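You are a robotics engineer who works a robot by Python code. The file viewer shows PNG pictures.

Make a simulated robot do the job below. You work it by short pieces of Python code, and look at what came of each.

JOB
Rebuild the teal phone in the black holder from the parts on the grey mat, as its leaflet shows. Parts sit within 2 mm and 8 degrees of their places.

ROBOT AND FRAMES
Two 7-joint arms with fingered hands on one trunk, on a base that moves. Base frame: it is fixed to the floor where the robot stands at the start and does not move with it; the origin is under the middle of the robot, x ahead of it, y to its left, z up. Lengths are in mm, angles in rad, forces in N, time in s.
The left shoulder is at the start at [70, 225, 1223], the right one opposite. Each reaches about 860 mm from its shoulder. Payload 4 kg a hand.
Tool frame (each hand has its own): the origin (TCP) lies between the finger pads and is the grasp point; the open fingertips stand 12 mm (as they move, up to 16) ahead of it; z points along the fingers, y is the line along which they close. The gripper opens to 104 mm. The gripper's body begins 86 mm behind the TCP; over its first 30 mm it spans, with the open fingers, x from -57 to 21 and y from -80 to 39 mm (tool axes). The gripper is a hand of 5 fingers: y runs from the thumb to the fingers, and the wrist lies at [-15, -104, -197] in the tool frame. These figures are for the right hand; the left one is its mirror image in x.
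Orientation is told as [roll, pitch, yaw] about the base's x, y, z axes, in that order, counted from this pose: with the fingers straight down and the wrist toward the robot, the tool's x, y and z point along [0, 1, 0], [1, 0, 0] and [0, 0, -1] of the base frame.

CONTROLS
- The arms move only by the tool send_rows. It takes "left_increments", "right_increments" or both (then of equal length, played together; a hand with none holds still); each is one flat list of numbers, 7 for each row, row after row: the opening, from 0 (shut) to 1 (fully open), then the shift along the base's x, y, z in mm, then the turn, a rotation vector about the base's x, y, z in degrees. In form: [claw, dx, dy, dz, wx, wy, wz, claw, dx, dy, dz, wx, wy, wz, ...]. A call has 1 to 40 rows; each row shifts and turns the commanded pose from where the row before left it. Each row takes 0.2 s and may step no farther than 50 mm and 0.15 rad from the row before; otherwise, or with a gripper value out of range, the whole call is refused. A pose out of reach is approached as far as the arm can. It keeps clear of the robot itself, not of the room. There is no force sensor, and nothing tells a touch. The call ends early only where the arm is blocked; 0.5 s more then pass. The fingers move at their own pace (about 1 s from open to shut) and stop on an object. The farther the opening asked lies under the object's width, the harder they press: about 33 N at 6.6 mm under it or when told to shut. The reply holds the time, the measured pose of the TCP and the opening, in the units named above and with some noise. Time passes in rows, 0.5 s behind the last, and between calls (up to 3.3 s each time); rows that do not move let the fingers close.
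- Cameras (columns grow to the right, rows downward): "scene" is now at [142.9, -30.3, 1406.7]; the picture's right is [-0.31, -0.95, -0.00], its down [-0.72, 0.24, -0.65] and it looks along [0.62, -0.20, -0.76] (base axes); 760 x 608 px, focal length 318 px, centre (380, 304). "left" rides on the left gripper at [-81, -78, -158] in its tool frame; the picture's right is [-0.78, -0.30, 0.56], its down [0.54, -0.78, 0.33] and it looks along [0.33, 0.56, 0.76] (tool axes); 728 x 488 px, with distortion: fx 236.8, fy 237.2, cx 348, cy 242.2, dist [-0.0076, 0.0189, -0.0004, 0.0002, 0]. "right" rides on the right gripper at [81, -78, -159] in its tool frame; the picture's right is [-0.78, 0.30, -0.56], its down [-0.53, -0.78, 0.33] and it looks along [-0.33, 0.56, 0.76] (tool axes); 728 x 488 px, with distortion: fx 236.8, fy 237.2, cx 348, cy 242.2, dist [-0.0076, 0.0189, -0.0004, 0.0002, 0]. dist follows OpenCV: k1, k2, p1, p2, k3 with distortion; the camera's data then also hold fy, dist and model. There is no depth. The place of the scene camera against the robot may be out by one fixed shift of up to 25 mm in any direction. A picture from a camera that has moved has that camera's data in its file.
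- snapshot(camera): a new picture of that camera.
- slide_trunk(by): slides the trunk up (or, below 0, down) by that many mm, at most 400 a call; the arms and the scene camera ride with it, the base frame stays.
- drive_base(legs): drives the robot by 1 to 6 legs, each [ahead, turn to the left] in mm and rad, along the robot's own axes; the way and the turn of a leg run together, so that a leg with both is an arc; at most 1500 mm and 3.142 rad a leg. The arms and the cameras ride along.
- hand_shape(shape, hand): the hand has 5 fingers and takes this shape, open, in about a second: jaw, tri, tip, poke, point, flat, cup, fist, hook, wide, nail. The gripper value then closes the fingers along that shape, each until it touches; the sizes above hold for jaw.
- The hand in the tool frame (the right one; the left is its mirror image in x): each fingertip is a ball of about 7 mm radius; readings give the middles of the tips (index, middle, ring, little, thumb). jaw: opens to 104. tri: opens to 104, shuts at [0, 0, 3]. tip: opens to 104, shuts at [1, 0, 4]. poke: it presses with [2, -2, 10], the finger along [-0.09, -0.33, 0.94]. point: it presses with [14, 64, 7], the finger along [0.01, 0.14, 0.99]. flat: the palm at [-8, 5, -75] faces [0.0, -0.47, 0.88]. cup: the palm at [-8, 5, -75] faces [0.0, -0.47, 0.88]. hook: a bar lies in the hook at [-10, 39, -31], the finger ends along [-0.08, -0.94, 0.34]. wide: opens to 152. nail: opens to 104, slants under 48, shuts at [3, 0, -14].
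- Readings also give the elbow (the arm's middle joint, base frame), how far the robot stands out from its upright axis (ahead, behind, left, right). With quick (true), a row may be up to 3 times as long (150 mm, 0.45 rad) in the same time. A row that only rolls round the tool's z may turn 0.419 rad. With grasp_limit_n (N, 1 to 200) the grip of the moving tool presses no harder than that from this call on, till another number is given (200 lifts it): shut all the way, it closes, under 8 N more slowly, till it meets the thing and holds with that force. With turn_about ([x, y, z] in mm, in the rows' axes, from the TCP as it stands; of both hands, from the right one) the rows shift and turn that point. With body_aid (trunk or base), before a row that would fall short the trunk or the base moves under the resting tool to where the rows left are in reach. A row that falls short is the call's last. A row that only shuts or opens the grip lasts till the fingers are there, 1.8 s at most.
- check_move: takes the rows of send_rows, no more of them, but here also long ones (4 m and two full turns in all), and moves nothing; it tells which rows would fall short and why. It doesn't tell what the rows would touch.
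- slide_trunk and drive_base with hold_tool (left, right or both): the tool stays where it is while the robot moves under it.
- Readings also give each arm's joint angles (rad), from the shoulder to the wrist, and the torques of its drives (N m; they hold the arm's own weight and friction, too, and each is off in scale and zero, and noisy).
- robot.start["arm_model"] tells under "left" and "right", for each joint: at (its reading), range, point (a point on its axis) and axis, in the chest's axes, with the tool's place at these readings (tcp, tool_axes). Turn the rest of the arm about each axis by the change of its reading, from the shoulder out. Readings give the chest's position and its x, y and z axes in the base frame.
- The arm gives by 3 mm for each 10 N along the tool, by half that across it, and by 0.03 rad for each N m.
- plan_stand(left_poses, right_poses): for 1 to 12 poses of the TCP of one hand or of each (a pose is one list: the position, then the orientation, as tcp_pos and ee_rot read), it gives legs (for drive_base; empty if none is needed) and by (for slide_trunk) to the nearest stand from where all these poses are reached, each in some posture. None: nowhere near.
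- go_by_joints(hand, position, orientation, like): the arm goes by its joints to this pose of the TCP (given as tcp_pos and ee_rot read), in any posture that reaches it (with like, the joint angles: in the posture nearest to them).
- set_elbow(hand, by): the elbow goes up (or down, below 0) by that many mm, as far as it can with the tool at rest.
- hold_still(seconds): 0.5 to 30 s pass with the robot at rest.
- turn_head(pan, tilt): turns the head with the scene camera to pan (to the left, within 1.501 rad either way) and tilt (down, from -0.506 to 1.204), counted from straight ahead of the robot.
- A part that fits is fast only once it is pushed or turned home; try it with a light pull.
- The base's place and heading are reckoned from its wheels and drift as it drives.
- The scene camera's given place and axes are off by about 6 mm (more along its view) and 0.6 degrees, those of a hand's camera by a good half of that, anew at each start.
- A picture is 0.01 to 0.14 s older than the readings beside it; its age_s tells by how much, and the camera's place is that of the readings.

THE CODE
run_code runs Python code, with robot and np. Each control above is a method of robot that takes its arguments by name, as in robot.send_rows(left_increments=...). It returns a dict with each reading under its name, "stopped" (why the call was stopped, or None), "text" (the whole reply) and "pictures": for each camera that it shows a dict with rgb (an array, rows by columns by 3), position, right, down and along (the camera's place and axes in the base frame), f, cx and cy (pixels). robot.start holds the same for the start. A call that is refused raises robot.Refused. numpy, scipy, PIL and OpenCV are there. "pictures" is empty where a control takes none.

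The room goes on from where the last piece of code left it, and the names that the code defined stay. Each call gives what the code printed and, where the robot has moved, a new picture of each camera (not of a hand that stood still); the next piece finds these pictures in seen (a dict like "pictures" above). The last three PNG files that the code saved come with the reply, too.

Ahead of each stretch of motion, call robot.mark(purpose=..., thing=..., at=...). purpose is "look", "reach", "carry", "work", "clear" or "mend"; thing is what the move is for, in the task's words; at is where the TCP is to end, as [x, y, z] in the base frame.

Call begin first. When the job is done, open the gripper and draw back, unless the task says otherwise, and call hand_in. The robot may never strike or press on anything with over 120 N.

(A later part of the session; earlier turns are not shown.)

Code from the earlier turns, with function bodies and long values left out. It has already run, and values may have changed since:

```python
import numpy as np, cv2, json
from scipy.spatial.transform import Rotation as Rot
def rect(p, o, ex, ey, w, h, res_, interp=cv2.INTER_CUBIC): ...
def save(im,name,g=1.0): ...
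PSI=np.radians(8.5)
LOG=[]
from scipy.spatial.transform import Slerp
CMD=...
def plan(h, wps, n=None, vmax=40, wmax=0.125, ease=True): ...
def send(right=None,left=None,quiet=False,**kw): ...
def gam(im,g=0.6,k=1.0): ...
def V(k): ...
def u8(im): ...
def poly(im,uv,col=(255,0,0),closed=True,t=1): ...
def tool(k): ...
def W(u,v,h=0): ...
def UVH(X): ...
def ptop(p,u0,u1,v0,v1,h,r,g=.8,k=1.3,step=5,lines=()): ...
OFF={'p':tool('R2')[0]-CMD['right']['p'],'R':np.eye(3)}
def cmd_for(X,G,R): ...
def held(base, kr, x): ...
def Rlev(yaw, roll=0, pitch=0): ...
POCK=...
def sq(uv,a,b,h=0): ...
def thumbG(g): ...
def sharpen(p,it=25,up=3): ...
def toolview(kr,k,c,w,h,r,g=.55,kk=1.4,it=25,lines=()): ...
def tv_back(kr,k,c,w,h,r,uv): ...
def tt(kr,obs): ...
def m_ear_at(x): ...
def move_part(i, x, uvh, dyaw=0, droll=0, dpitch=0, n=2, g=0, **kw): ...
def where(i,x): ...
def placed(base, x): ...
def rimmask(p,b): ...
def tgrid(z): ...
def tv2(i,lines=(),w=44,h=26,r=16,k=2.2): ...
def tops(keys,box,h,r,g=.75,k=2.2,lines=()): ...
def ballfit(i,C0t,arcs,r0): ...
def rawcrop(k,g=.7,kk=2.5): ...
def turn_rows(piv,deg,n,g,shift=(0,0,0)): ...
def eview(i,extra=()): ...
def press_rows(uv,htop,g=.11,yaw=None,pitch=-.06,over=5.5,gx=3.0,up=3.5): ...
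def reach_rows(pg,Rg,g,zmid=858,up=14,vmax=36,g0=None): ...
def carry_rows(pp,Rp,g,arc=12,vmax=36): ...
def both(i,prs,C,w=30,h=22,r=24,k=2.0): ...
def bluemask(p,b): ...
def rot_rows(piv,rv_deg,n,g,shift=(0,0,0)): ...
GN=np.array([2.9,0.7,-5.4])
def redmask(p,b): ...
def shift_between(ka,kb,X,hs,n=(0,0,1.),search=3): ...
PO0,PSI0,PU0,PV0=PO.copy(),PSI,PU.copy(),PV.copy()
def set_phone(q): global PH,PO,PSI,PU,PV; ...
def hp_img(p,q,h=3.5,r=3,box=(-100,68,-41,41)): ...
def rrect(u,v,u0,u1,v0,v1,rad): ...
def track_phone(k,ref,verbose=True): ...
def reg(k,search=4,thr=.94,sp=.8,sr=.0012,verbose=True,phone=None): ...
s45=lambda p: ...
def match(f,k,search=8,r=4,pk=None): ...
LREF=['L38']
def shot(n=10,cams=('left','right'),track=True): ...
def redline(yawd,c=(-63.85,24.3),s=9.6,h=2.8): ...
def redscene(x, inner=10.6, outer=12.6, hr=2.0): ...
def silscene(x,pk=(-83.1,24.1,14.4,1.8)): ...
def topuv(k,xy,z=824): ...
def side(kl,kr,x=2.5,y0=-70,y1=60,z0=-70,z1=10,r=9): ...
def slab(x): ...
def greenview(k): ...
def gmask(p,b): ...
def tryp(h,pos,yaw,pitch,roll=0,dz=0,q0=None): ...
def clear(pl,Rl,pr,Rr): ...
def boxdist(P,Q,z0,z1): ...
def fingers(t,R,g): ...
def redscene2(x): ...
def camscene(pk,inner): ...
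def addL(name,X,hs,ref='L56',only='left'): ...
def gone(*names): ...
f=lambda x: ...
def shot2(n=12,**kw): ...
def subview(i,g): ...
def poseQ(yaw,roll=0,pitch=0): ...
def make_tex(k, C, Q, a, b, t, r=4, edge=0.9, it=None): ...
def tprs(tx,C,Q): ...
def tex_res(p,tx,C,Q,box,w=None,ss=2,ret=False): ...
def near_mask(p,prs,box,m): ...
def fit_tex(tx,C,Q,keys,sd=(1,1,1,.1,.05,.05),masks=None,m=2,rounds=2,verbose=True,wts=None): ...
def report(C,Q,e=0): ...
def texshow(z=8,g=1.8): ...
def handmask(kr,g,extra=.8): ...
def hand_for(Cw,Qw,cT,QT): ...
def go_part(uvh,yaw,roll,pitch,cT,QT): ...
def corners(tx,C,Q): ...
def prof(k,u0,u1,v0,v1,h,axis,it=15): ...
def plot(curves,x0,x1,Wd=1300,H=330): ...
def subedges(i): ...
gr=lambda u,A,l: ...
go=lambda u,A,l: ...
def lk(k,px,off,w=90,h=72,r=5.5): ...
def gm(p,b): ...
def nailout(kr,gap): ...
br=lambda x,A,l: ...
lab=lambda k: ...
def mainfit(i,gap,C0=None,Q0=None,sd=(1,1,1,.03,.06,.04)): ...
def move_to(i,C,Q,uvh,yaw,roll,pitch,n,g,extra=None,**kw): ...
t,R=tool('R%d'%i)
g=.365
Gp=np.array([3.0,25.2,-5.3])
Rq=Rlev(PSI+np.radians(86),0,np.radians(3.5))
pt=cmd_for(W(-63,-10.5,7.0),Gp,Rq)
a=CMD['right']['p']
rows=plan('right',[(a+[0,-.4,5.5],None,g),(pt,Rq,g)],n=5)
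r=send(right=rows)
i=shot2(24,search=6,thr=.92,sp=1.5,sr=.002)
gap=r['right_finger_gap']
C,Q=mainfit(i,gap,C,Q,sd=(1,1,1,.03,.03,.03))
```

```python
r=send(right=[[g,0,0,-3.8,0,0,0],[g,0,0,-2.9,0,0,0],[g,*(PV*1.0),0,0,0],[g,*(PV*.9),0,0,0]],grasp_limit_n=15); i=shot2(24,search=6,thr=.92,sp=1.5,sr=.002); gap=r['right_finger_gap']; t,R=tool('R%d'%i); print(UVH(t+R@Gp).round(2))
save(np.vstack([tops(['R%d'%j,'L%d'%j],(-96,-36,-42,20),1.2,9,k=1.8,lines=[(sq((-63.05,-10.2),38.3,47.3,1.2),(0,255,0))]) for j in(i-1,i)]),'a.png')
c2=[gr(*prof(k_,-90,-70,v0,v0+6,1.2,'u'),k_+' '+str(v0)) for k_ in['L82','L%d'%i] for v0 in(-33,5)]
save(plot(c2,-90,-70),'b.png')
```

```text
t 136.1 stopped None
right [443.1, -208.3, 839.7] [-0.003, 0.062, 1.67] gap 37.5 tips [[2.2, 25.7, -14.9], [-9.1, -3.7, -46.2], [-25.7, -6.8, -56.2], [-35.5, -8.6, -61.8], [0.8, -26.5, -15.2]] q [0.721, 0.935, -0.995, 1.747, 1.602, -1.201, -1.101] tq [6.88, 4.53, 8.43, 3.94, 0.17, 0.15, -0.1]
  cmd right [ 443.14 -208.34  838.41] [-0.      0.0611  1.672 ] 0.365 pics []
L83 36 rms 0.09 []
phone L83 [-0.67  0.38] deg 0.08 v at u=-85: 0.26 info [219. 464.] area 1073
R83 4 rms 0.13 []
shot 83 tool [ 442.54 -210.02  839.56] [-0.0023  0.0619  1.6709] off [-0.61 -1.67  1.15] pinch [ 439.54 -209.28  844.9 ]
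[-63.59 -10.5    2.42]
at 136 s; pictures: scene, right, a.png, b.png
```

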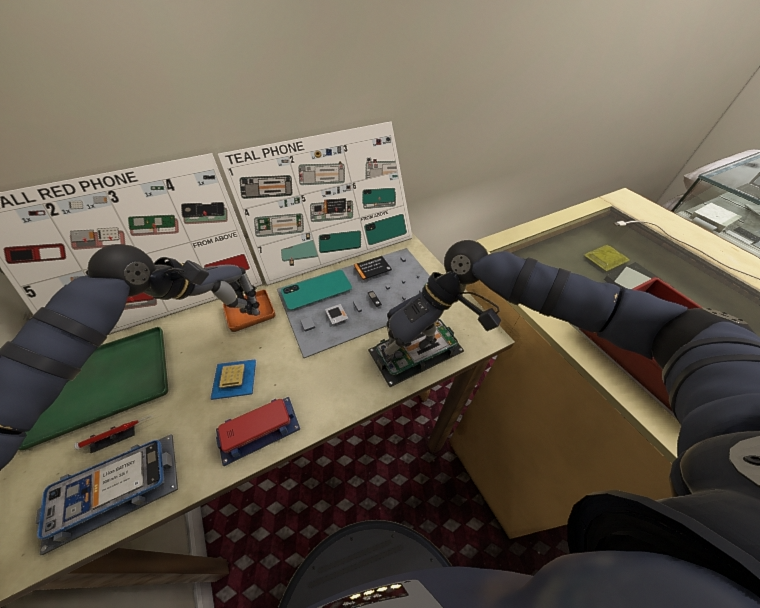

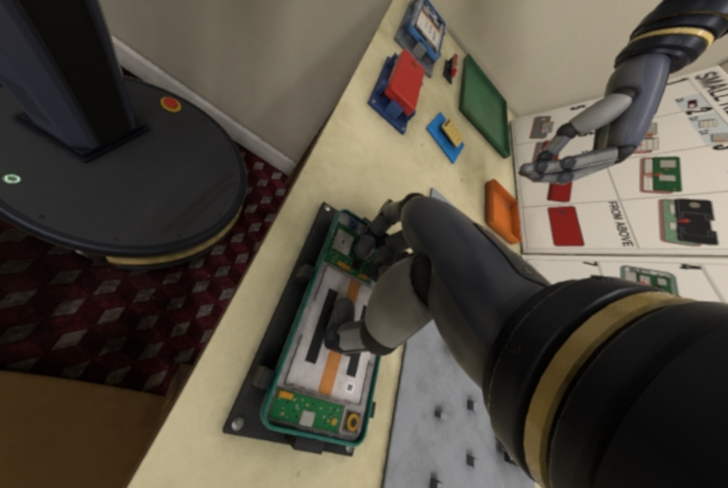

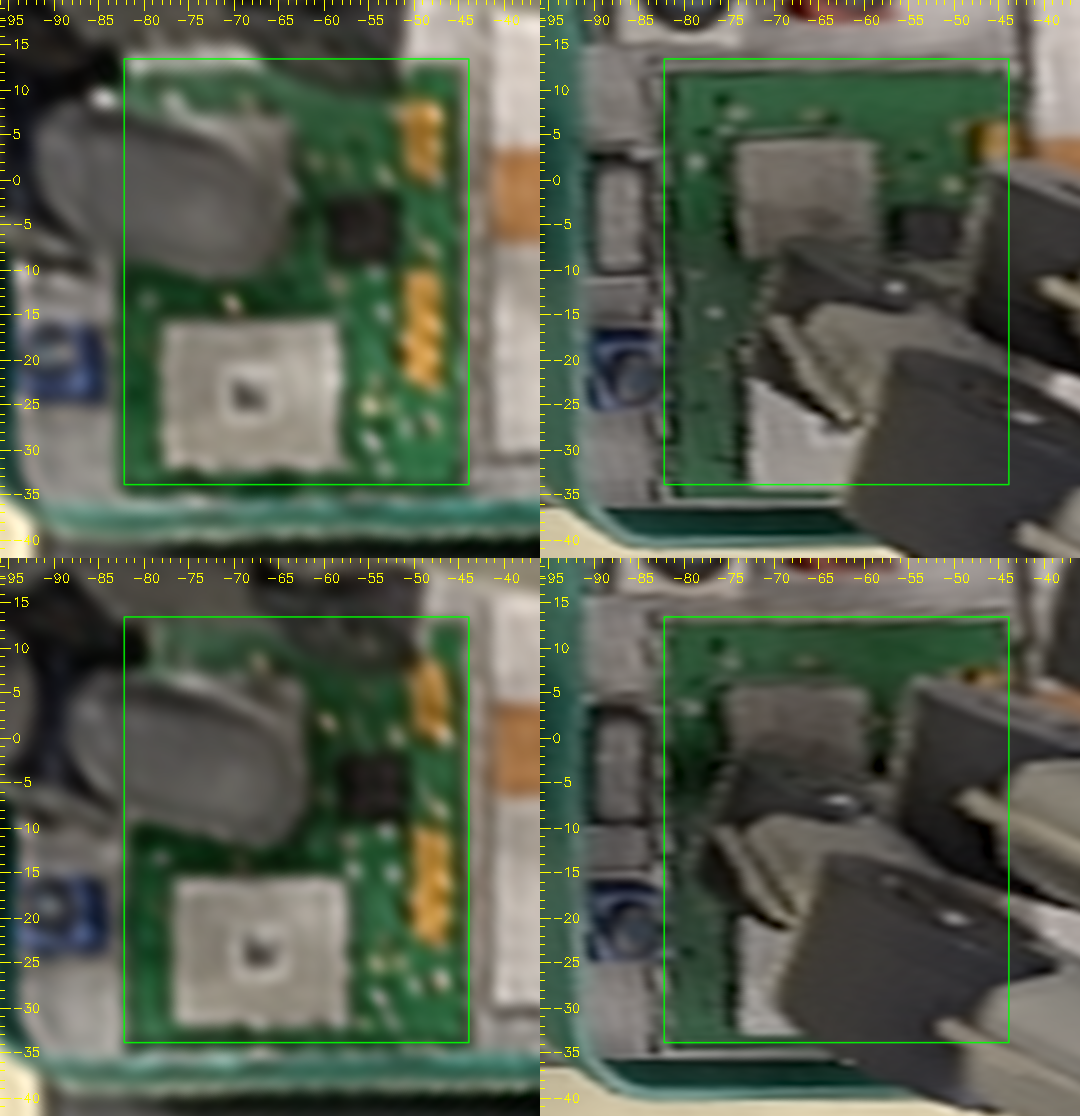

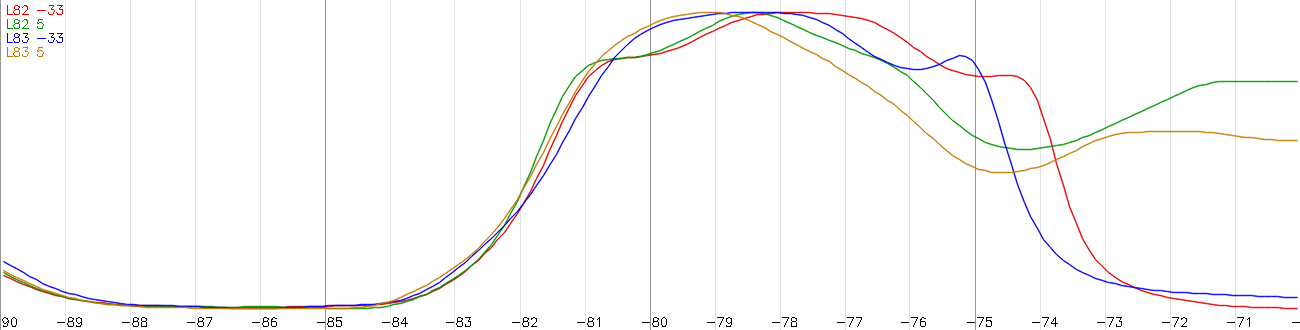

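```python
r=send(right=[[g,*(-PV*1.0+[0,0,-1.2]),0,0,0],[g,0,0,-1.8,0,0,0]]); i=shot2(16,search=6,thr=.92,sp=1.5,sr=.002); t,R=tool('R%d'%i); print(UVH(t+R@Gp).round(2))
save(np.vstack([tops(['R%d'%j,'L%d'%j],(-96,-36,-42,20),1.2,9,k=1.8,lines=[(sq((-63.05,-10.2),38.3,47.3,1.2),(0,255,0))]) for j in(i-1,i)]),'a.png')
c2=[gr(*prof(k_,-90,-70,v0,v0+5,1.2,'u'),k_+' '+str(v0)) for k_ in['L82','L83','L%d'%i] for v0 in(-32,-2)]
save(plot(c2,-90,-70),'b.png')
```

```text
t 136.7 stopped None
right [443.1, -208.2, 839.9] [-0.005, 0.058, 1.671] gap 36.6 tips [[2.4, 25.0, -14.0], [-9.1, -3.7, -46.2], [-25.7, -6.8, -56.2], [-35.5, -8.6, -61.8], [0.8, -26.5, -15.2]] q [0.719, 0.937, -0.993, 1.749, 1.604, -1.196, -1.105] tq [4.45, 4.92, 5.93, 3.01, -0.22, 0.0, -0.12]
  cmd right [ 442.16 -208.51  835.41] [-0.      0.0611  1.672 ] 0.365 pics []
L84 36 rms 0.09 []
phone L84 [-0.6  0.4] deg 0.07 v at u=-85: 0.29 info [225. 444.] area 1142
R84 4 rms 0.14 []
shot 84 tool [ 442.55 -210.02  839.79] [-0.0035  0.0591  1.6701] off [ 0.39 -1.51  4.38] pinch [ 439.55 -209.3   845.13]
[-63.64 -10.51   2.72]
at 137 s; pictures: scene, a.png, b.png
```

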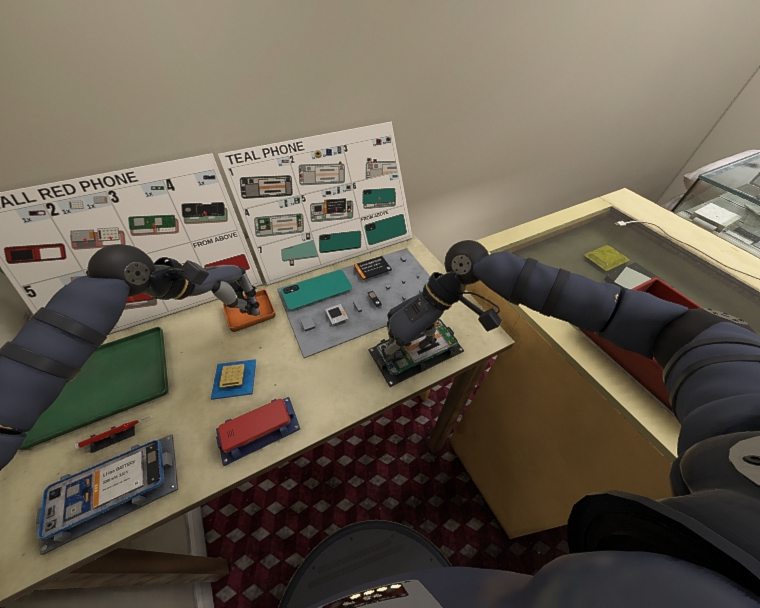

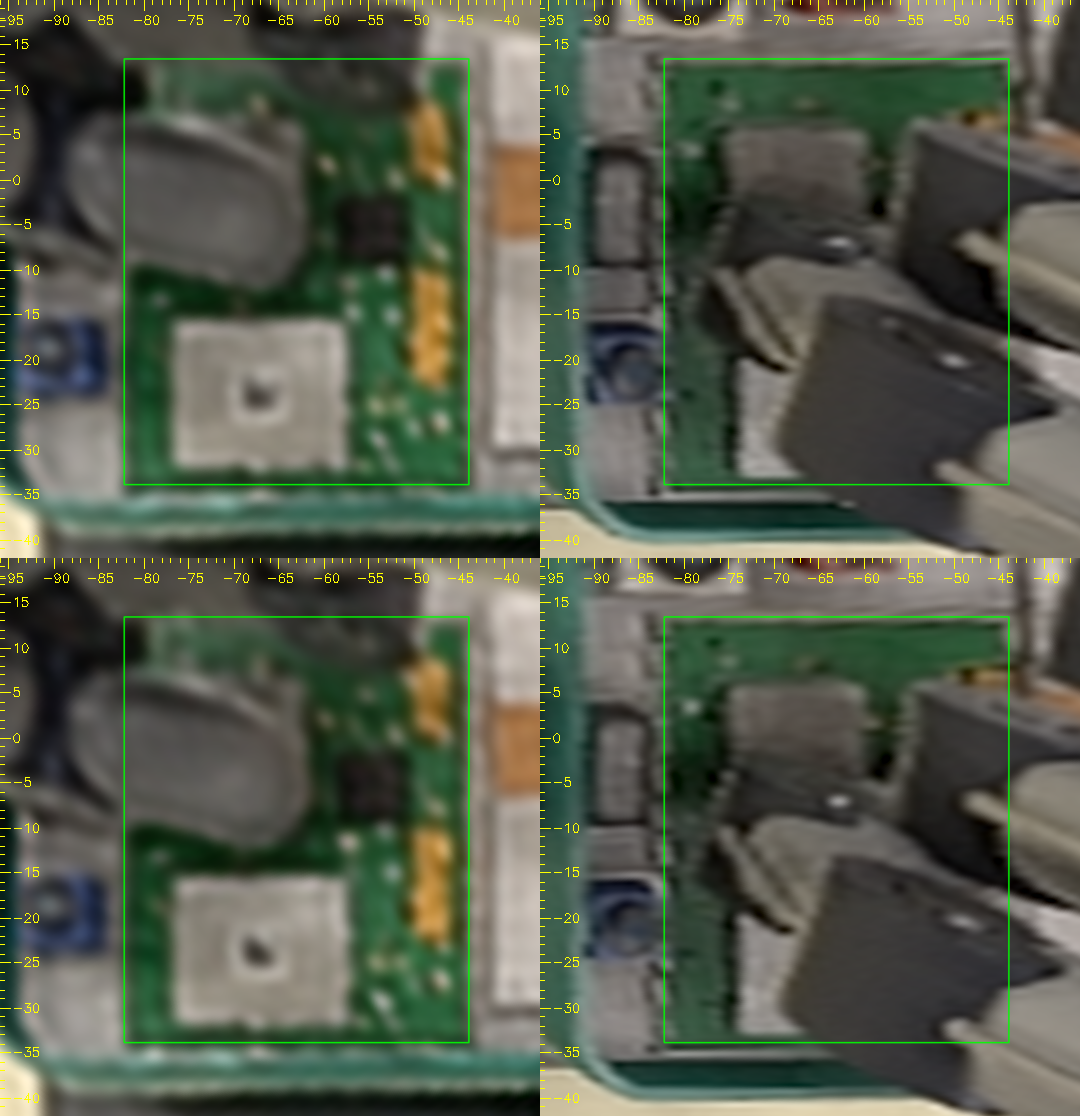

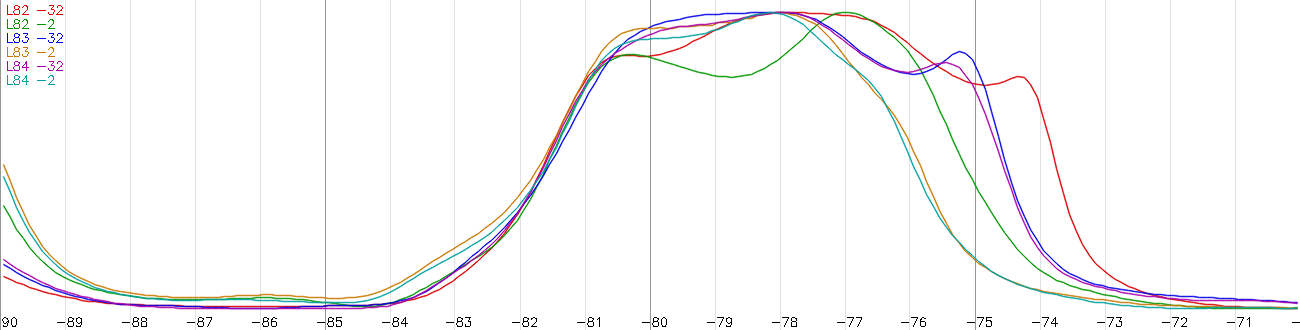

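```python
for L in LOG:
    if L.get('right_finger_gap',0)>38: print(L['time_s'],L['right_shape'],L['right_finger_gap'],L['right_fingertips'][0],L['right_fingertips'][4])
print(robot.start['text'][-3000:])
Cb=np.array([713,-213,834.2]); ims=[]
for k in['R74','R77','L74','R1']:
    p=sharpen(V(k),20 if k[0]=='R' else 5); a_,b_,r_=96,72,7; Qb=poseQ(PSI0)
    im=u8(gam(rect(p,Cb+Qb[:,0]*b_/2+Qb[:,1]*a_/2,-Qb[:,1],-Qb[:,0],a_,b_,r_,cv2.INTER_LANCZOS4).clip(0,255),.7,1.8))
    poly(im,(np.array([[-40,-29],[40,-29],[40,29],[-40,29]])+[a_/2,b_/2])*r_-.5,(255,0,255)); ims.append(im)
save(np.vstack([np.hstack(ims[:2]),np.hstack(ims[2:])]),'a.png')
```

```text
0.9 nail 103.0 [1.8, 57.5, 2.8] [-0.5, -59.1, 2.0]
4.2 nail 103.9 [-0.3, 58.1, 1.9] [-0.2, -60.2, 2.1]
123.9 nail 42.9 [2.0, 27.8, -14.4] [1.0, -29.2, -14.7]
124.6 nail 42.9 [2.0, 27.8, -14.4] [1.0, -29.2, -14.7]
time_s: 0.0
left_tcp_pos: [610.7, 3.7, 1072.9]
left_ee_rot: [0.001, 0.0, 0.0]
left_finger_gap: 103.6
left_shape: jaw
left_fingertips: [[-6.2, 57.8, 3.9], [10.8, 59.5, 3.9], [27.9, 59.7, -0.2], [43.6, 56.6, -18.8], [0.4, -59.9, 2.3]]
left_joint angles: [1.196, 0.14, -0.901, 1.553, 0.518, -1.789, 0.915]
left_joint torques: [16.88, 0.24, 3.83, 2.16, -0.57, 0.64, 0.07]
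left_elbow: [382.3, 256.5, 1116.7]
right_tcp_pos: [431.5, -432.3, 1059.8]
right_ee_rot: [0.0, -0.001, -0.002]
right_finger_gap: 103.6
right_shape: jaw
right_fingertips: [[6.2, 58.5, 2.8], [-11.0, 59.2, 4.4], [-28.4, 59.4, -0.4], [-43.3, 57.1, -19.3], [-0.5, -59.1, 2.0]]
right_joint angles: [-0.133, 2.56, -0.536, 2.145, 0.344, 0.066, 2.03]
right_joint torques: [4.08, 9.06, 4.19, -4.82, 0.02, -0.44, 0.07]
right_elbow: [123.6, -414.4, 1489.5]
trunk travel left (down, up): [-718.0, 222.0]
robot x, y, heading: [2.0, -1.6, -0.003]
stands out: [687.0, 270.0, 328.0, 498.0]
chest position: [0.3, -0.3, 1222.4]
chest axes: [[1.0, 0.0, -0.0002], [0.0, 1.0, 0.0001], [0.0002, -0.0001, 1.0]]
head pan, tilt: [-0.314, 0.866]
at 137 s; pictures: a.png
```

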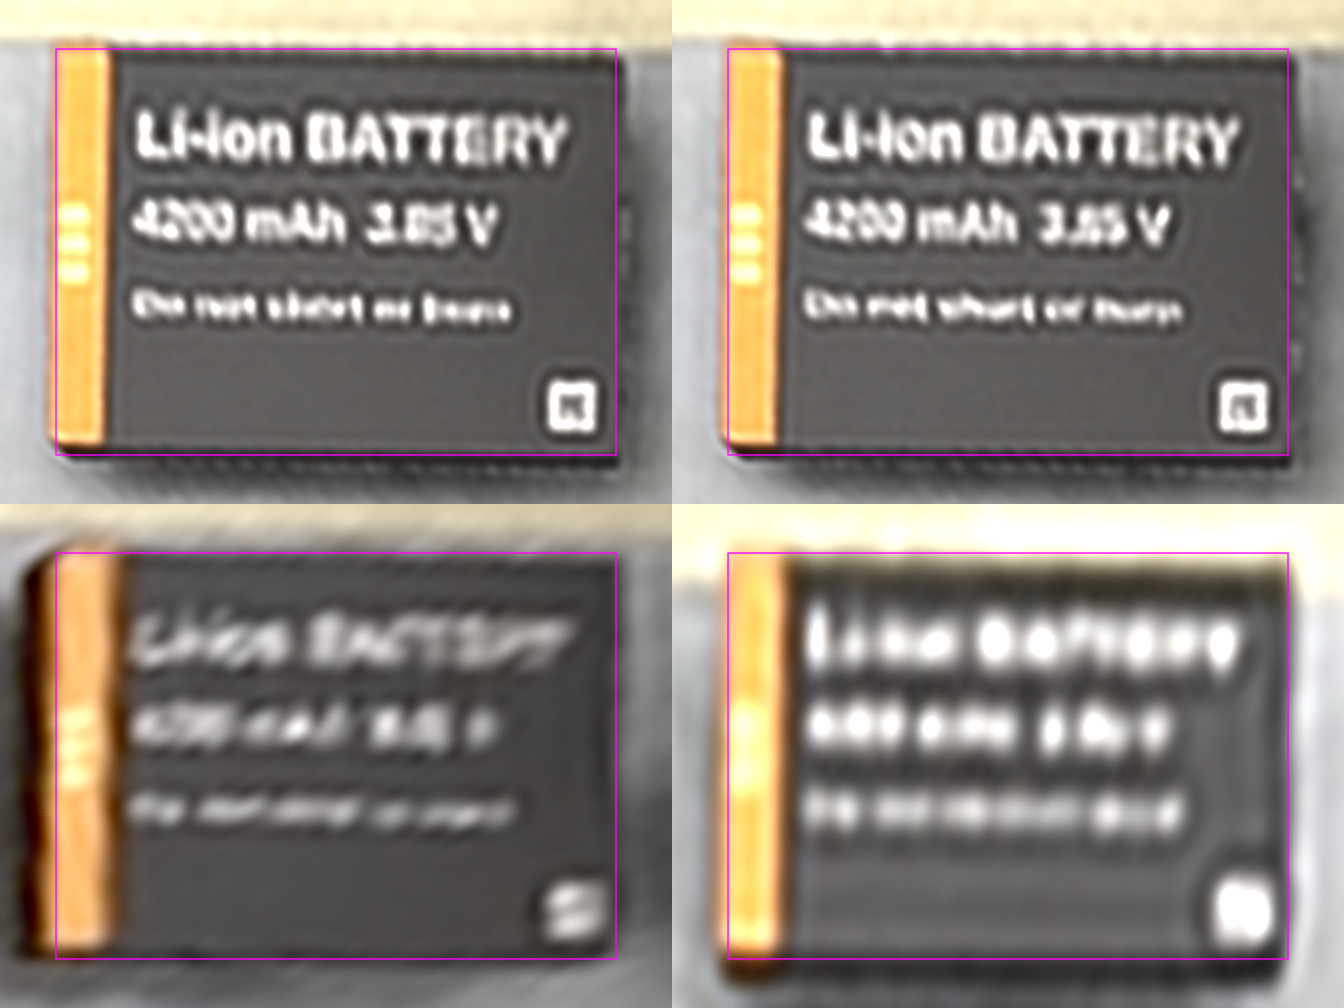

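```python
Qb=poseQ(PSI0-np.radians(.7)); Cb=np.array([713.3,-213.1,834.2]); txb=make_tex('R77',Cb,Qb,80.4,57.6,4.4,edge=1.0)
g=.585; Rg=Rlev(PSI0-np.radians(3.7)); OFF['p']=np.array([-.1,0,-1.8]); pg=cmd_for([Cb[0],Cb[1],853],GN,Rg); a=CMD['right']['p']; sl=Slerp([0,1],Rot.from_matrix([CMD['right']['R'],Rg]))
rows=plan('right',[(a+[1,0,18],None,.365),((a+pg)/2*[1,1,0]+[0,0,876],sl(.5).as_matrix(),.45),(pg+[-6,0,9],sl(.98).as_matrix(),g),(pg,Rg,g)],vmax=38,wmax=.145); print(np.round(rows,2))
robot.mark(purpose='reach',thing='battery',at=[float(v) for v in pg-[0,0,20]])
r=send(right=rows,grasp_limit_n=8); i=shot2(20,search=6,thr=.9,sp=1.5,sr=.002); gap=r['right_finger_gap']
save(side('L%d'%i,'R%d'%i,y0=-80,y1=80,z0=-70,z1=25,r=8),'a.png')
save(ptop(sharpen(V('L%d'%i),6),-102,70,-43,43,1.5,7.5,.8,1.4),'b.png')
```

```text
[[ 3.600e-01  1.800e-01  0.000e+00  8.030e+00  0.000e+00  0.000e+00
   0.000e+00]
 [ 3.600e-01  7.000e-01  0.000e+00  9.270e+00  0.000e+00  0.000e+00
   0.000e+00]
 [ 3.700e-01  3.340e+00 -7.000e-02  4.860e+00  1.500e-01 -1.200e-01
  -4.390e+00]
 [ 3.800e-01  1.047e+01 -2.800e-01  4.890e+00  2.000e-01 -1.600e-01
  -5.850e+00]
 [ 4.000e-01  1.830e+01 -5.100e-01  4.610e+00  2.200e-01 -1.800e-01
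  -6.570e+00]
 [ 4.100e-01  2.507e+01 -7.100e-01  3.930e+00  2.400e-01 -1.900e-01
  -7.130e+00]
 [ 4.200e-01  2.915e+01 -8.300e-01  2.930e+00  2.500e-01 -2.100e-01
  -7.530e+00]
 [ 4.400e-01  2.929e+01 -8.400e-01  1.690e+00  2.600e-01 -2.100e-01
  -7.770e+00]
 [ 4.600e-01  2.529e+01 -7.300e-01  3.300e-01  2.600e-01 -2.100e-01
  -7.830e+00]
 [ 4.800e-01  2.539e+01 -8.100e-01 -8.800e-01  2.600e-01 -2.100e-01
  -7.690e+00]
 [ 5.000e-01  2.579e+01 -8.600e-01 -1.920e+00  2.500e-01 -2.000e-01
  -7.460e+00]
 [ 5.300e-01  2.377e+01 -7.800e-01 -2.780e+00  2.400e-01 -1.900e-01
  -7.060e+00]
 [ 5.500e-01  1.993e+01 -6.000e-01 -3.380e+00  2.200e-01 -1.800e-01
  -6.510e+00]
 [ 5.600e-01  1.511e+01 -3.700e-01 -3.660e+00  1.900e-01 -1.600e-01
  -5.790e+00]
 [ 5.800e-01  1.020e+01 -1.500e-01 -3.590e+00  1.600e-01 -1.300e-01
  -4.920e+00]
 [ 5.800e-01  5.870e+00 -1.000e-02 -4.600e+00  8.000e-02 -7.000e-02
  -2.510e+00]
 [ 5.800e-01  2.990e+00  0.000e+00 -5.750e+00  3.000e-02 -3.000e-02
  -1.000e+00]]
t 140.4 stopped None
right [713.8, -216.0, 850.0] [-0.002, -0.002, 0.103] gap 60.9 tips [[0.5, 37.4, -3.6], [-9.1, -3.7, -46.2], [-24.8, -7.3, -55.1], [-35.5, -9.0, -61.8], [0.7, -38.7, -5.8]] q [0.962, 0.473, -0.951, 1.091, 0.709, -0.965, 0.421] tq [11.07, 2.08, 7.66, 7.42, -0.28, 0.47, 0.08]
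  cmd right [ 712.99 -216.06  849.4 ] [0.     0.     0.1003] 0.585 pics []
L85 34 rms 0.1 [('ris5', [-0.6, 0.0])]
phone L85 [-0.62  0.37] deg 0.11 v at u=-85: 0.20 info [ 901. 3357.] area 8237
R85 11 rms 0.16 [('batQR', [0.2, 0.6])]
shot 85 tool [ 713.06 -215.53  848.61] [ 1.00e-04 -1.60e-03  1.02e-01] off [ 0.06  0.53 -0.79] pinch [ 713.45 -212.58  854.01]
cam in tool [ 334. -165. -234.]
at 140 s; pictures: scene, right, a.png, b.png
```

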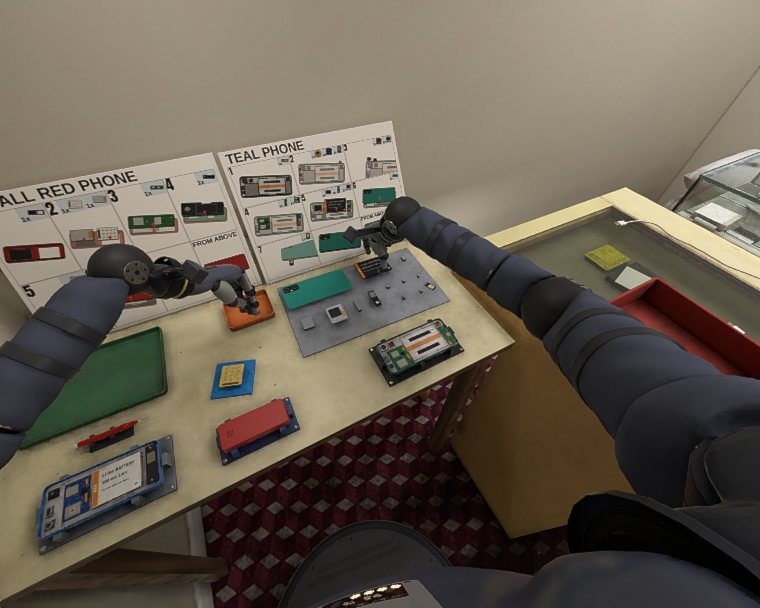

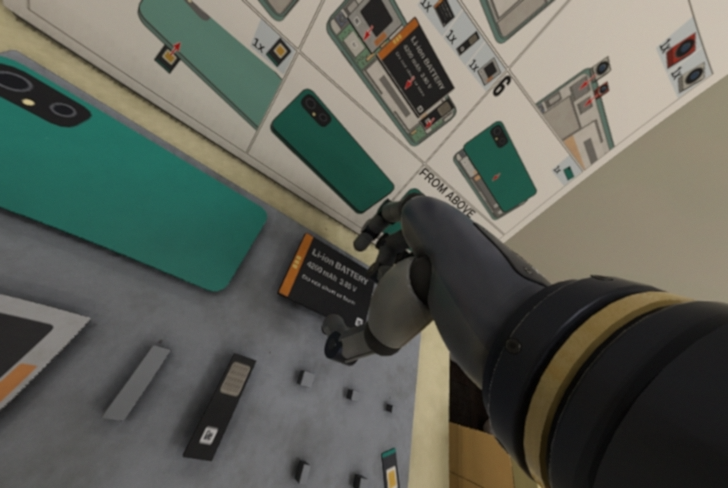

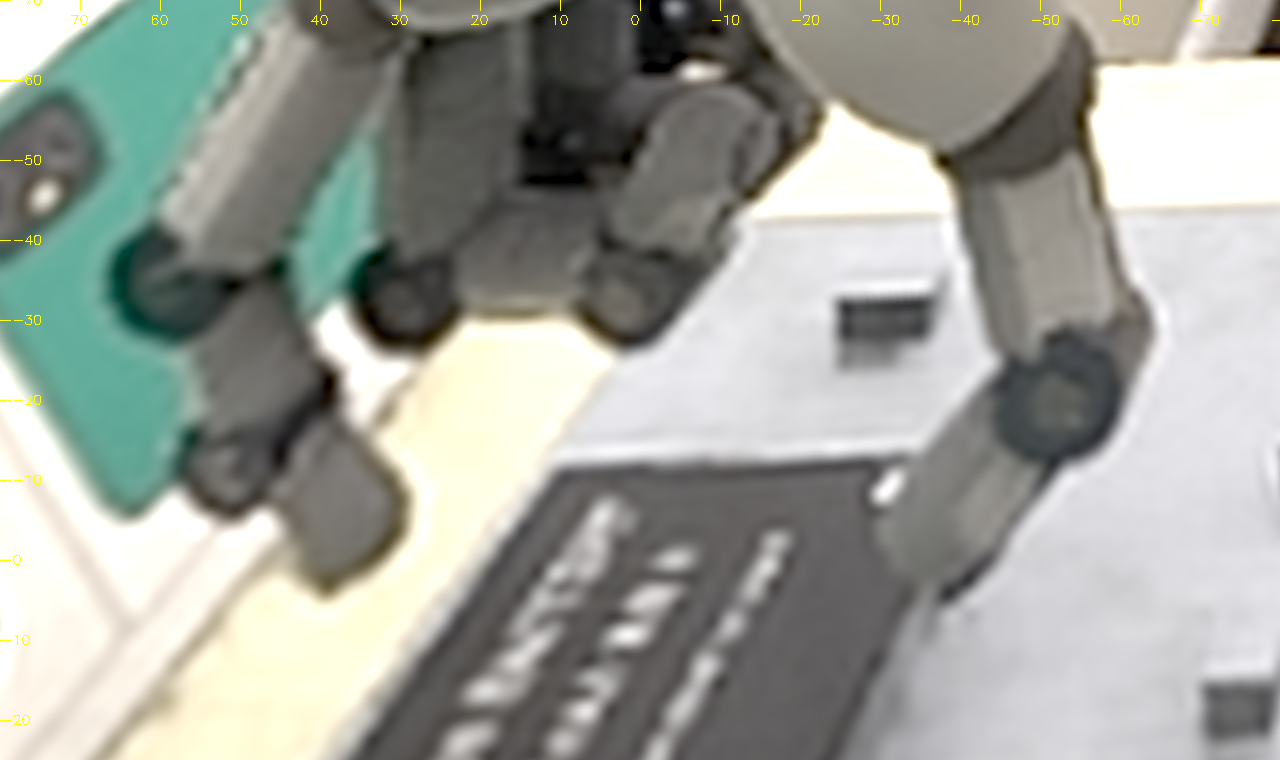

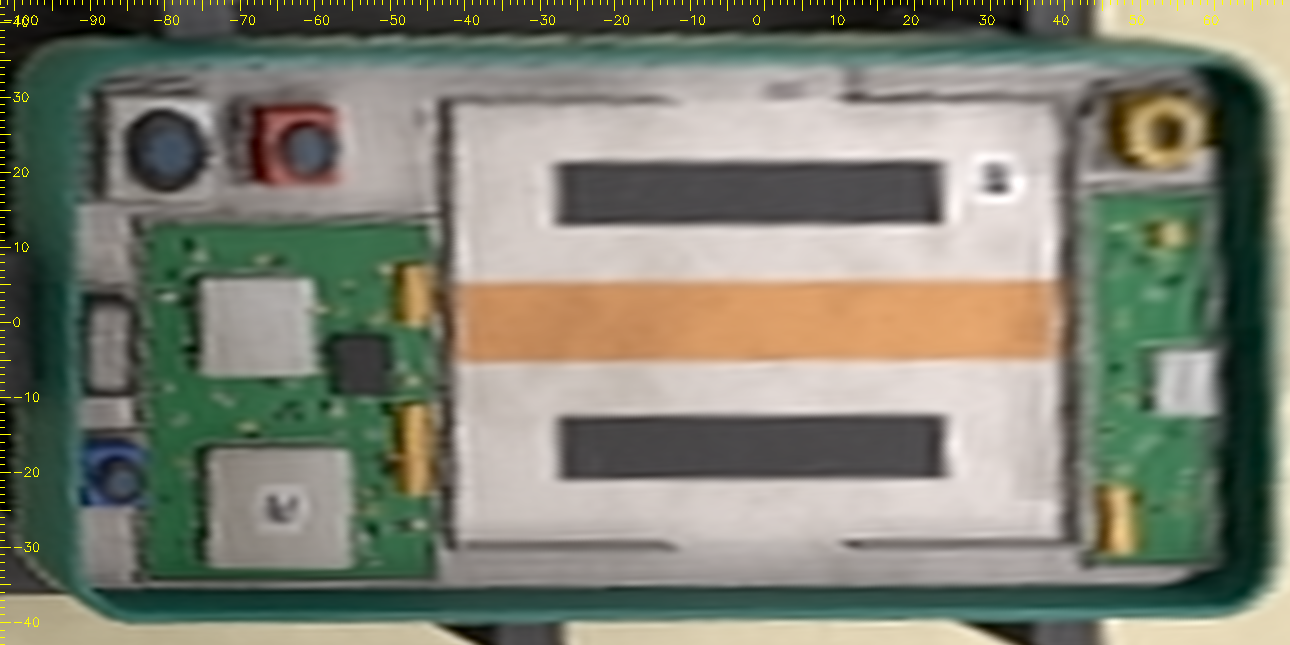

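```python
LREF[0]='L85'; gone('batQR','batT','batC'); g=.52
r=send(right=[[.55,-.1,0,-4,0,0,0],[g,0,0,-4,0,0,0],[g,0,0,-2,0,0,0]]); i=shot2(24,search=6,thr=.9,sp=1.5,sr=.002); gap=r['right_finger_gap']
t,R=tool('R%d'%i)
save(np.vstack([side('L%d'%i,'R%d'%i,x=1.5,y0=-62,y1=62,z0=-32,z1=14,r=11),side('R%d'%i,'R%d'%i,x=1.5,y0=-62,y1=62,z0=-32,z1=14,r=11)]),'a.png')
C,Q=fit_tex(txb,Cb,Qb,['R%d'%i,'L%d'%i],sd=(1,1,.3,.01,.01,.03),masks=handmask('R%d'%i,gap,4)); print((R.T@(C-t)).round(2))
```

```text
t 141.5 stopped None
right [713.3, -216.9, 839.0] [-0.003, -0.002, 0.105] gap 57.4 tips [[0.0, 31.8, -6.5], [-8.8, -4.2, -48.2], [-25.3, -7.2, -56.3], [-35.6, -8.0, -62.9], [-0.1, -33.1, -8.1]] q [0.951, 0.464, -0.953, 1.07, 0.702, -0.942, 0.415] tq [11.31, 1.64, 7.65, 6.84, -0.17, 0.42, 0.03]
  cmd right [ 712.89 -216.06  839.4 ] [0.     0.     0.1003] 0.52 pics []
L86 34 rms 0.12 [('ris5', [-0.8, 0.0])]
phone L86 [-0.61  0.4 ] deg 0.11 v at u=-85: 0.23 info [1738. 4499.] area 11522
R86 8 rms 0.17 []
shot 86 tool [ 713.1  -215.91  838.48] [-0.0017 -0.0033  0.1028] off [ 0.21  0.15 -0.92] pinch [ 713.48 -212.95  843.87]
cam in tool [ 334. -164. -246.]
cam in tool [  79.  -82. -160.]
top centre [ 713.42 -213.06  834.19] uvh [  9.97 257.44  -6.67] yaw 8.48 (to phone -1.08) left-up -0.3 far-down 0.4 err 5.8
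[2.8  0.6  4.28]
at 141 s; pictures: scene, right, a.png
```

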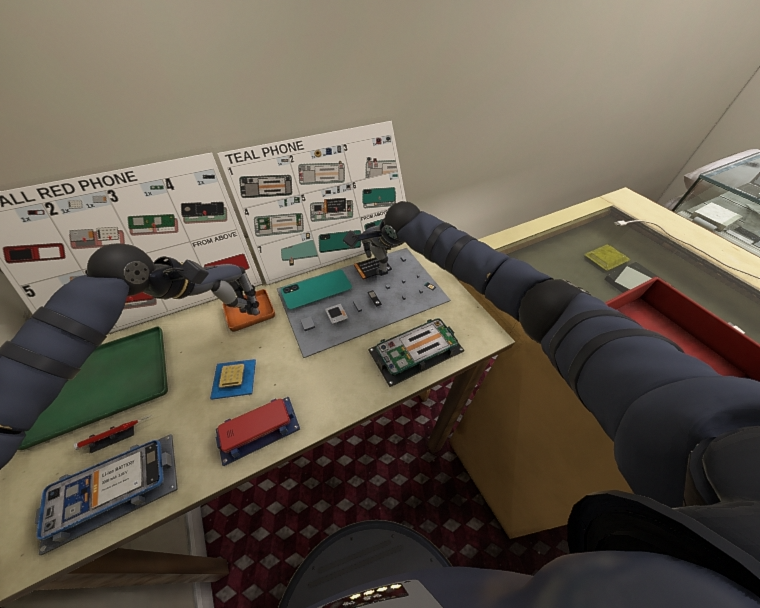

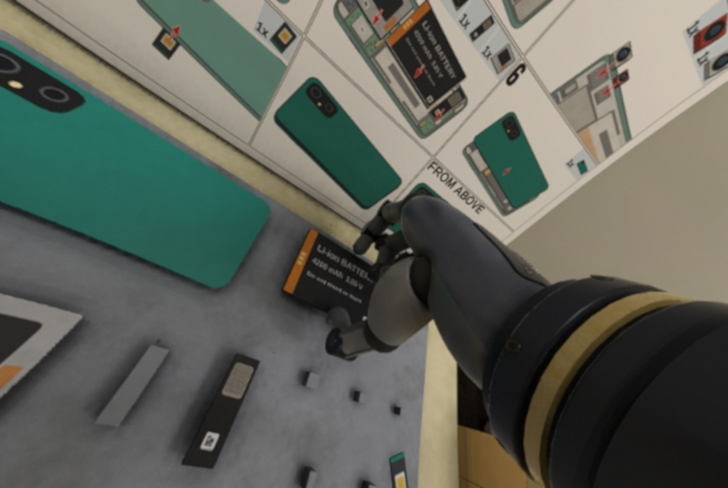

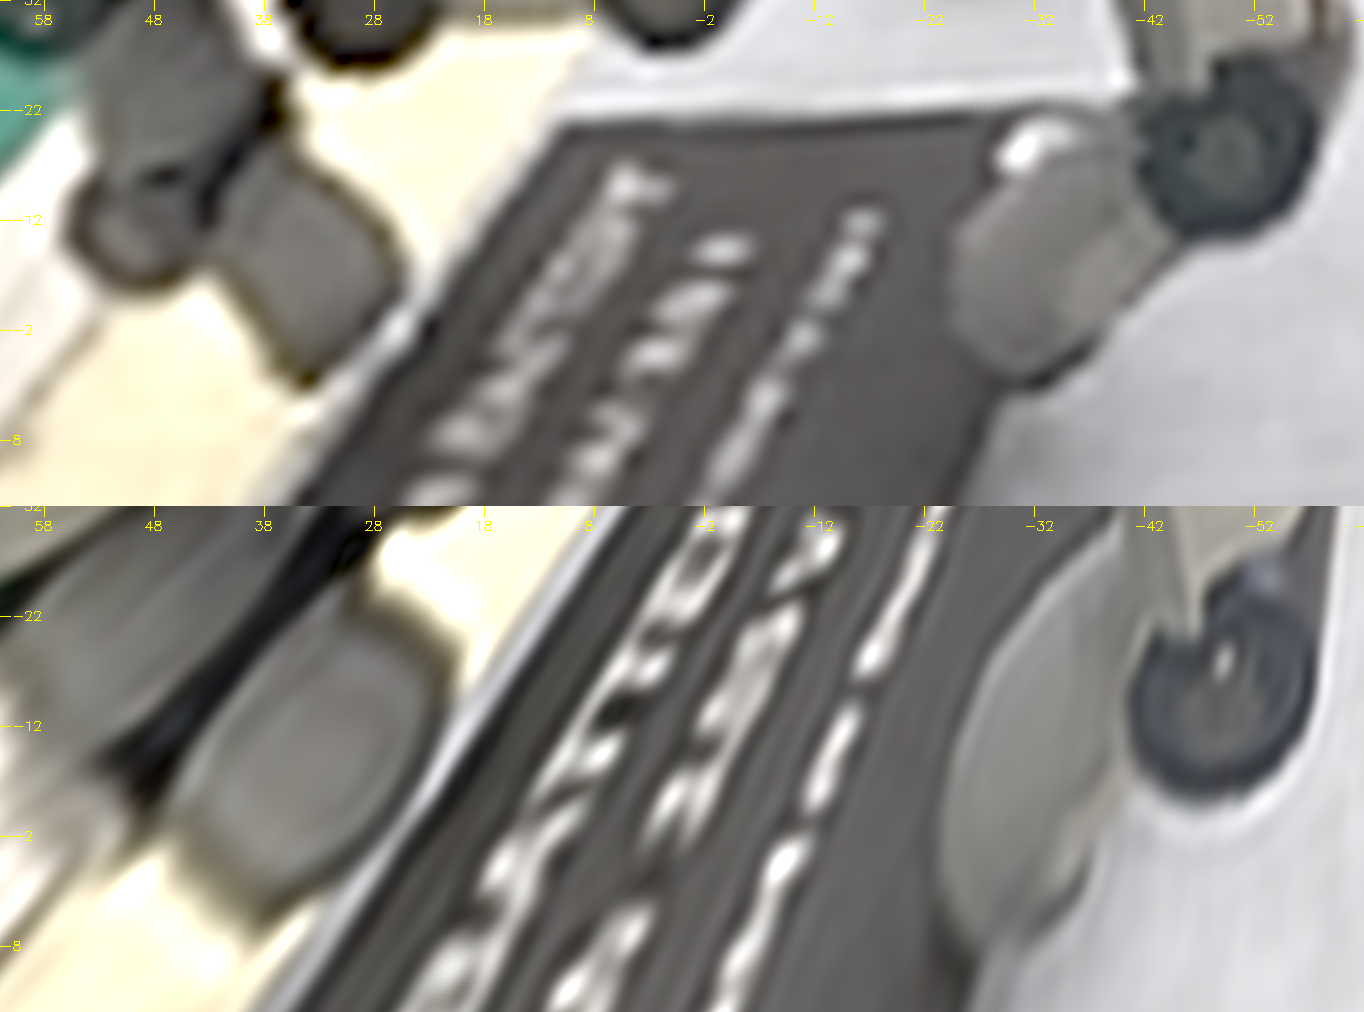

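```python
def rd():
    s=robot.snapshot(camera='right'); print({k:s[k] for k in s if k in('time_s','right_finger_gap','right_fingertips','right_tcp_pos')}); return s
s=rd(); print(list(s.keys())); print(s['text'][:600])
```

```text
{}
['stopped', 'text', 'taken', 'pictures']
taken
at 141 s; pictures: none, as the robot has not moved
```

```python
dx=(R@np.array([-.9,.6,0]))*[1,1,0]*np.array([1,1,0]); dx=(R@np.array([2.8-1.3,.6+.3,0]))*[1,1,0]; print(dx)
r=send(right=[[g,dx[0],dx[1],-2.4,0,0,0],[g,0,0,-2.4,0,0,0],[.488,0,0,-1.2,0,0,0]],grasp_limit_n=8); i=shot2(24,search=6,thr=.9,sp=1.5,sr=.002); gap=r['right_finger_gap']
t,R=tool('R%d'%i)
save(np.vstack([side('L%d'%i,'R%d'%i,x=1.5,y0=-60,y1=60,z0=-30,z1=14,r=11),side('R%d'%i,'R%d'%i,x=1.5,y0=-60,y1=60,z0=-30,z1=14,r=11)]),'a.png')
C,Q=fit_tex(txb,Cb,Qb,['R%d'%i,'L%d'%i],sd=(1,1,1,.02,.02,.03),masks=handmask('R%d'%i,gap,4)); print((R.T@(C-t)).round(2))
```

```text
[0.7413875  1.58440663 0.        ]
t 142.6 stopped None
right [713.4, -216.0, 833.1] [-0.003, -0.002, 0.105] gap 41.9 tips [[0.8, 26.4, -11.2], [-8.8, -4.4, -51.9], [-24.5, -6.5, -58.5], [-35.9, -8.2, -64.8], [-0.7, -27.2, -12.0]] q [0.946, 0.457, -0.955, 1.056, 0.696, -0.93, 0.415] tq [10.75, 2.11, 7.05, 6.63, -0.24, 0.47, 0.05]
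  cmd right [ 713.64 -214.47  833.4 ] [0.     0.     0.1003] 0.488 pics []
L87 33 rms 0.12 [('ris5', [-0.7, 0.0])]
phone L87 [-0.6   0.39] deg 0.11 v at u=-85: 0.23 info [1936. 4619.] area 11931
R87 8 rms 0.32 [('lisl9', [0.8, 1.0])]
shot 87 tool [ 713.16 -214.28  832.48] [-0.0019 -0.0032  0.1028] off [-0.47  0.19 -0.92] pinch [ 713.54 -211.32  837.88]
cam in tool [ 333. -164. -252.]
cam in tool [  79.  -82. -160.]
top centre [ 709.86 -213.31  834.22] uvh [  9.6  253.89  -6.64] yaw 7.82 (to phone -1.74) left-up -0.2 far-down 0.5 err 5.6
[ 1.31 -3.18 -1.75]
at 143 s; pictures: scene, right, a.png
```

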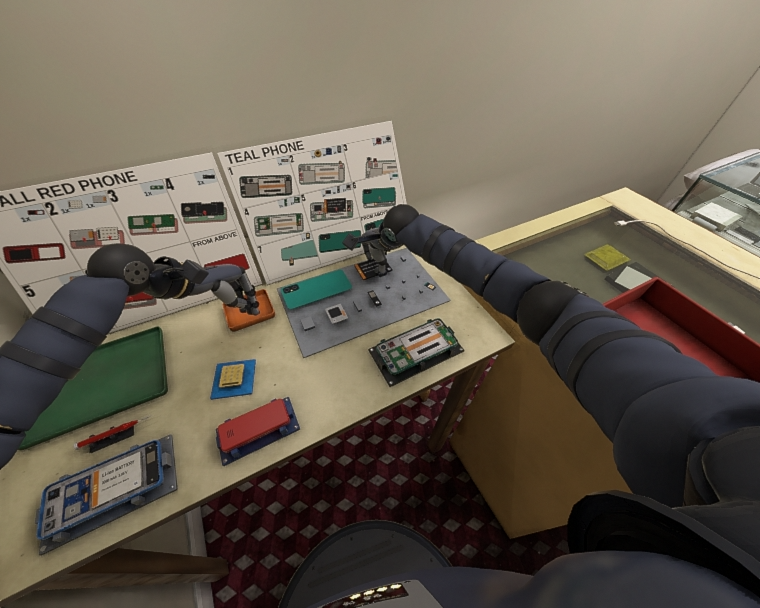

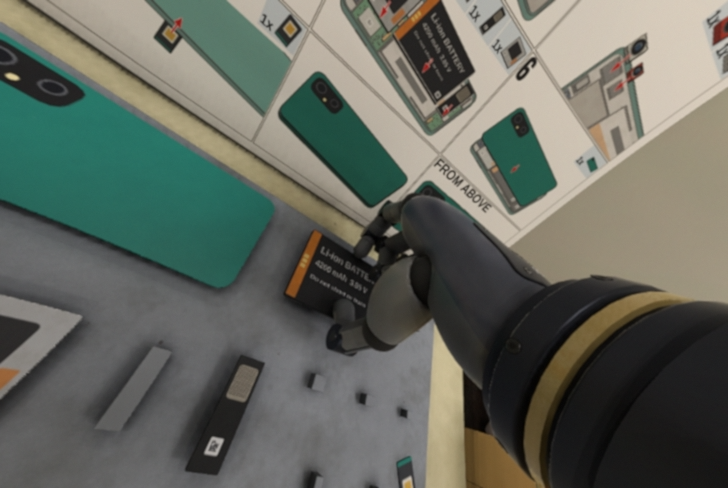

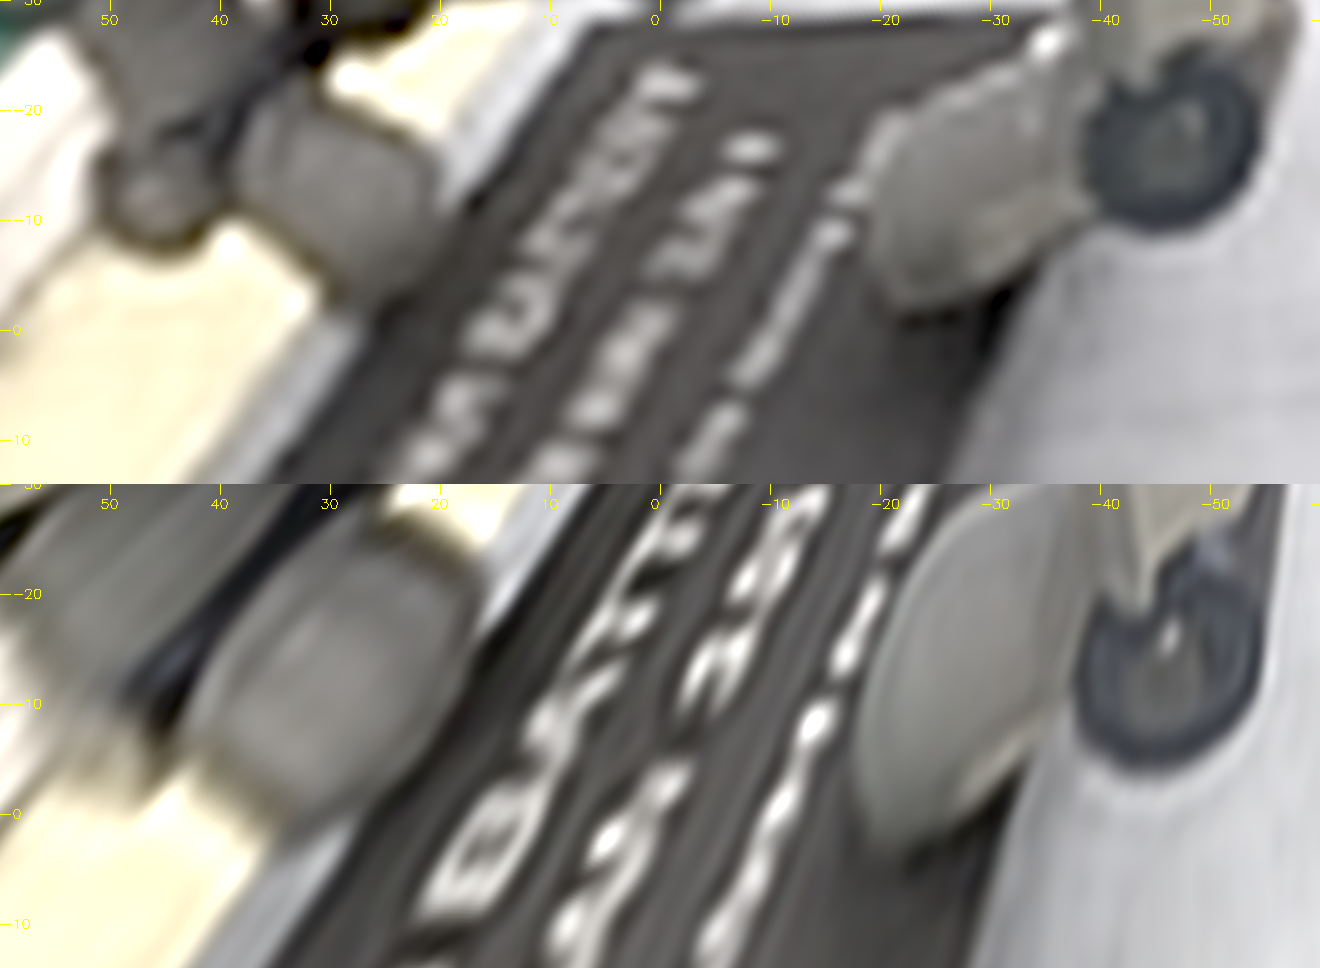

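```python
Cb2,Qb2=C,Q; d=R@np.array([0,-2.9,0]); robot.mark(purpose='mend',thing='grip the battery anew',at=[float(v) for v in CMD['right']['p']+d])
r=send(right=[[.488,0,0,4.5,0,0,0],[.54,d[0],d[1],3,0,0,0]],grasp_limit_n=25); i=shot2(24,search=6,thr=.92,sp=1.5,sr=.002); gap=r['right_finger_gap']
t,R=tool('R%d'%i)
save(np.vstack([side('L%d'%i,'R%d'%i,x=1.5,y0=-60,y1=60,z0=-30,z1=14,r=11),side('R%d'%i,'R%d'%i,x=1.5,y0=-60,y1=60,z0=-30,z1=14,r=11)]),'a.png')
C,Q=fit_tex(txb,Cb2,Qb2,['R%d'%i,'L%d'%i],sd=(1,1,1,.02,.02,.03),masks=handmask('R%d'%i,gap,4)); print((R.T@(C-t)).round(2))
```

```text
t 143.5 stopped None
right [711.5, -216.8, 842.0] [-0.003, -0.004, 0.105] gap 54.8 tips [[0.3, 34.5, -7.5], [-8.8, -3.7, -47.0], [-24.4, -7.2, -55.3], [-36.3, -7.2, -61.6], [-0.4, -35.6, -9.0]] q [0.946, 0.469, -0.949, 1.086, 0.696, -0.951, 0.424] tq [11.13, 1.87, 7.28, 6.38, -0.12, 0.37, 0.06]
  cmd right [ 710.75 -214.77  840.9 ] [0.     0.     0.1003] 0.54 pics []
L88 34 rms 0.11 [('ris5', [-0.7, 0.1])]
phone L88 [-0.63  0.41] deg 0.09 v at u=-85: 0.27 info [1575. 4400.] area 11083
R88 8 rms 0.14 []
shot 88 tool [ 711.03 -215.05  840.08] [-0.0027 -0.0035  0.1024] off [ 0.28 -0.28 -0.82] pinch [ 711.41 -212.08  845.47]
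cam in tool [ 333. -162. -244.]
cam in tool [  79.  -82. -160.]
top centre [ 709.95 -213.37  834.16] uvh [  9.61 253.96  -6.7 ] yaw 7.80 (to phone -1.73) left-up -0.3 far-down 0.5 err 5.0
[ 1.8  -0.92  5.91]
at 144 s; pictures: scene, right, a.png
```

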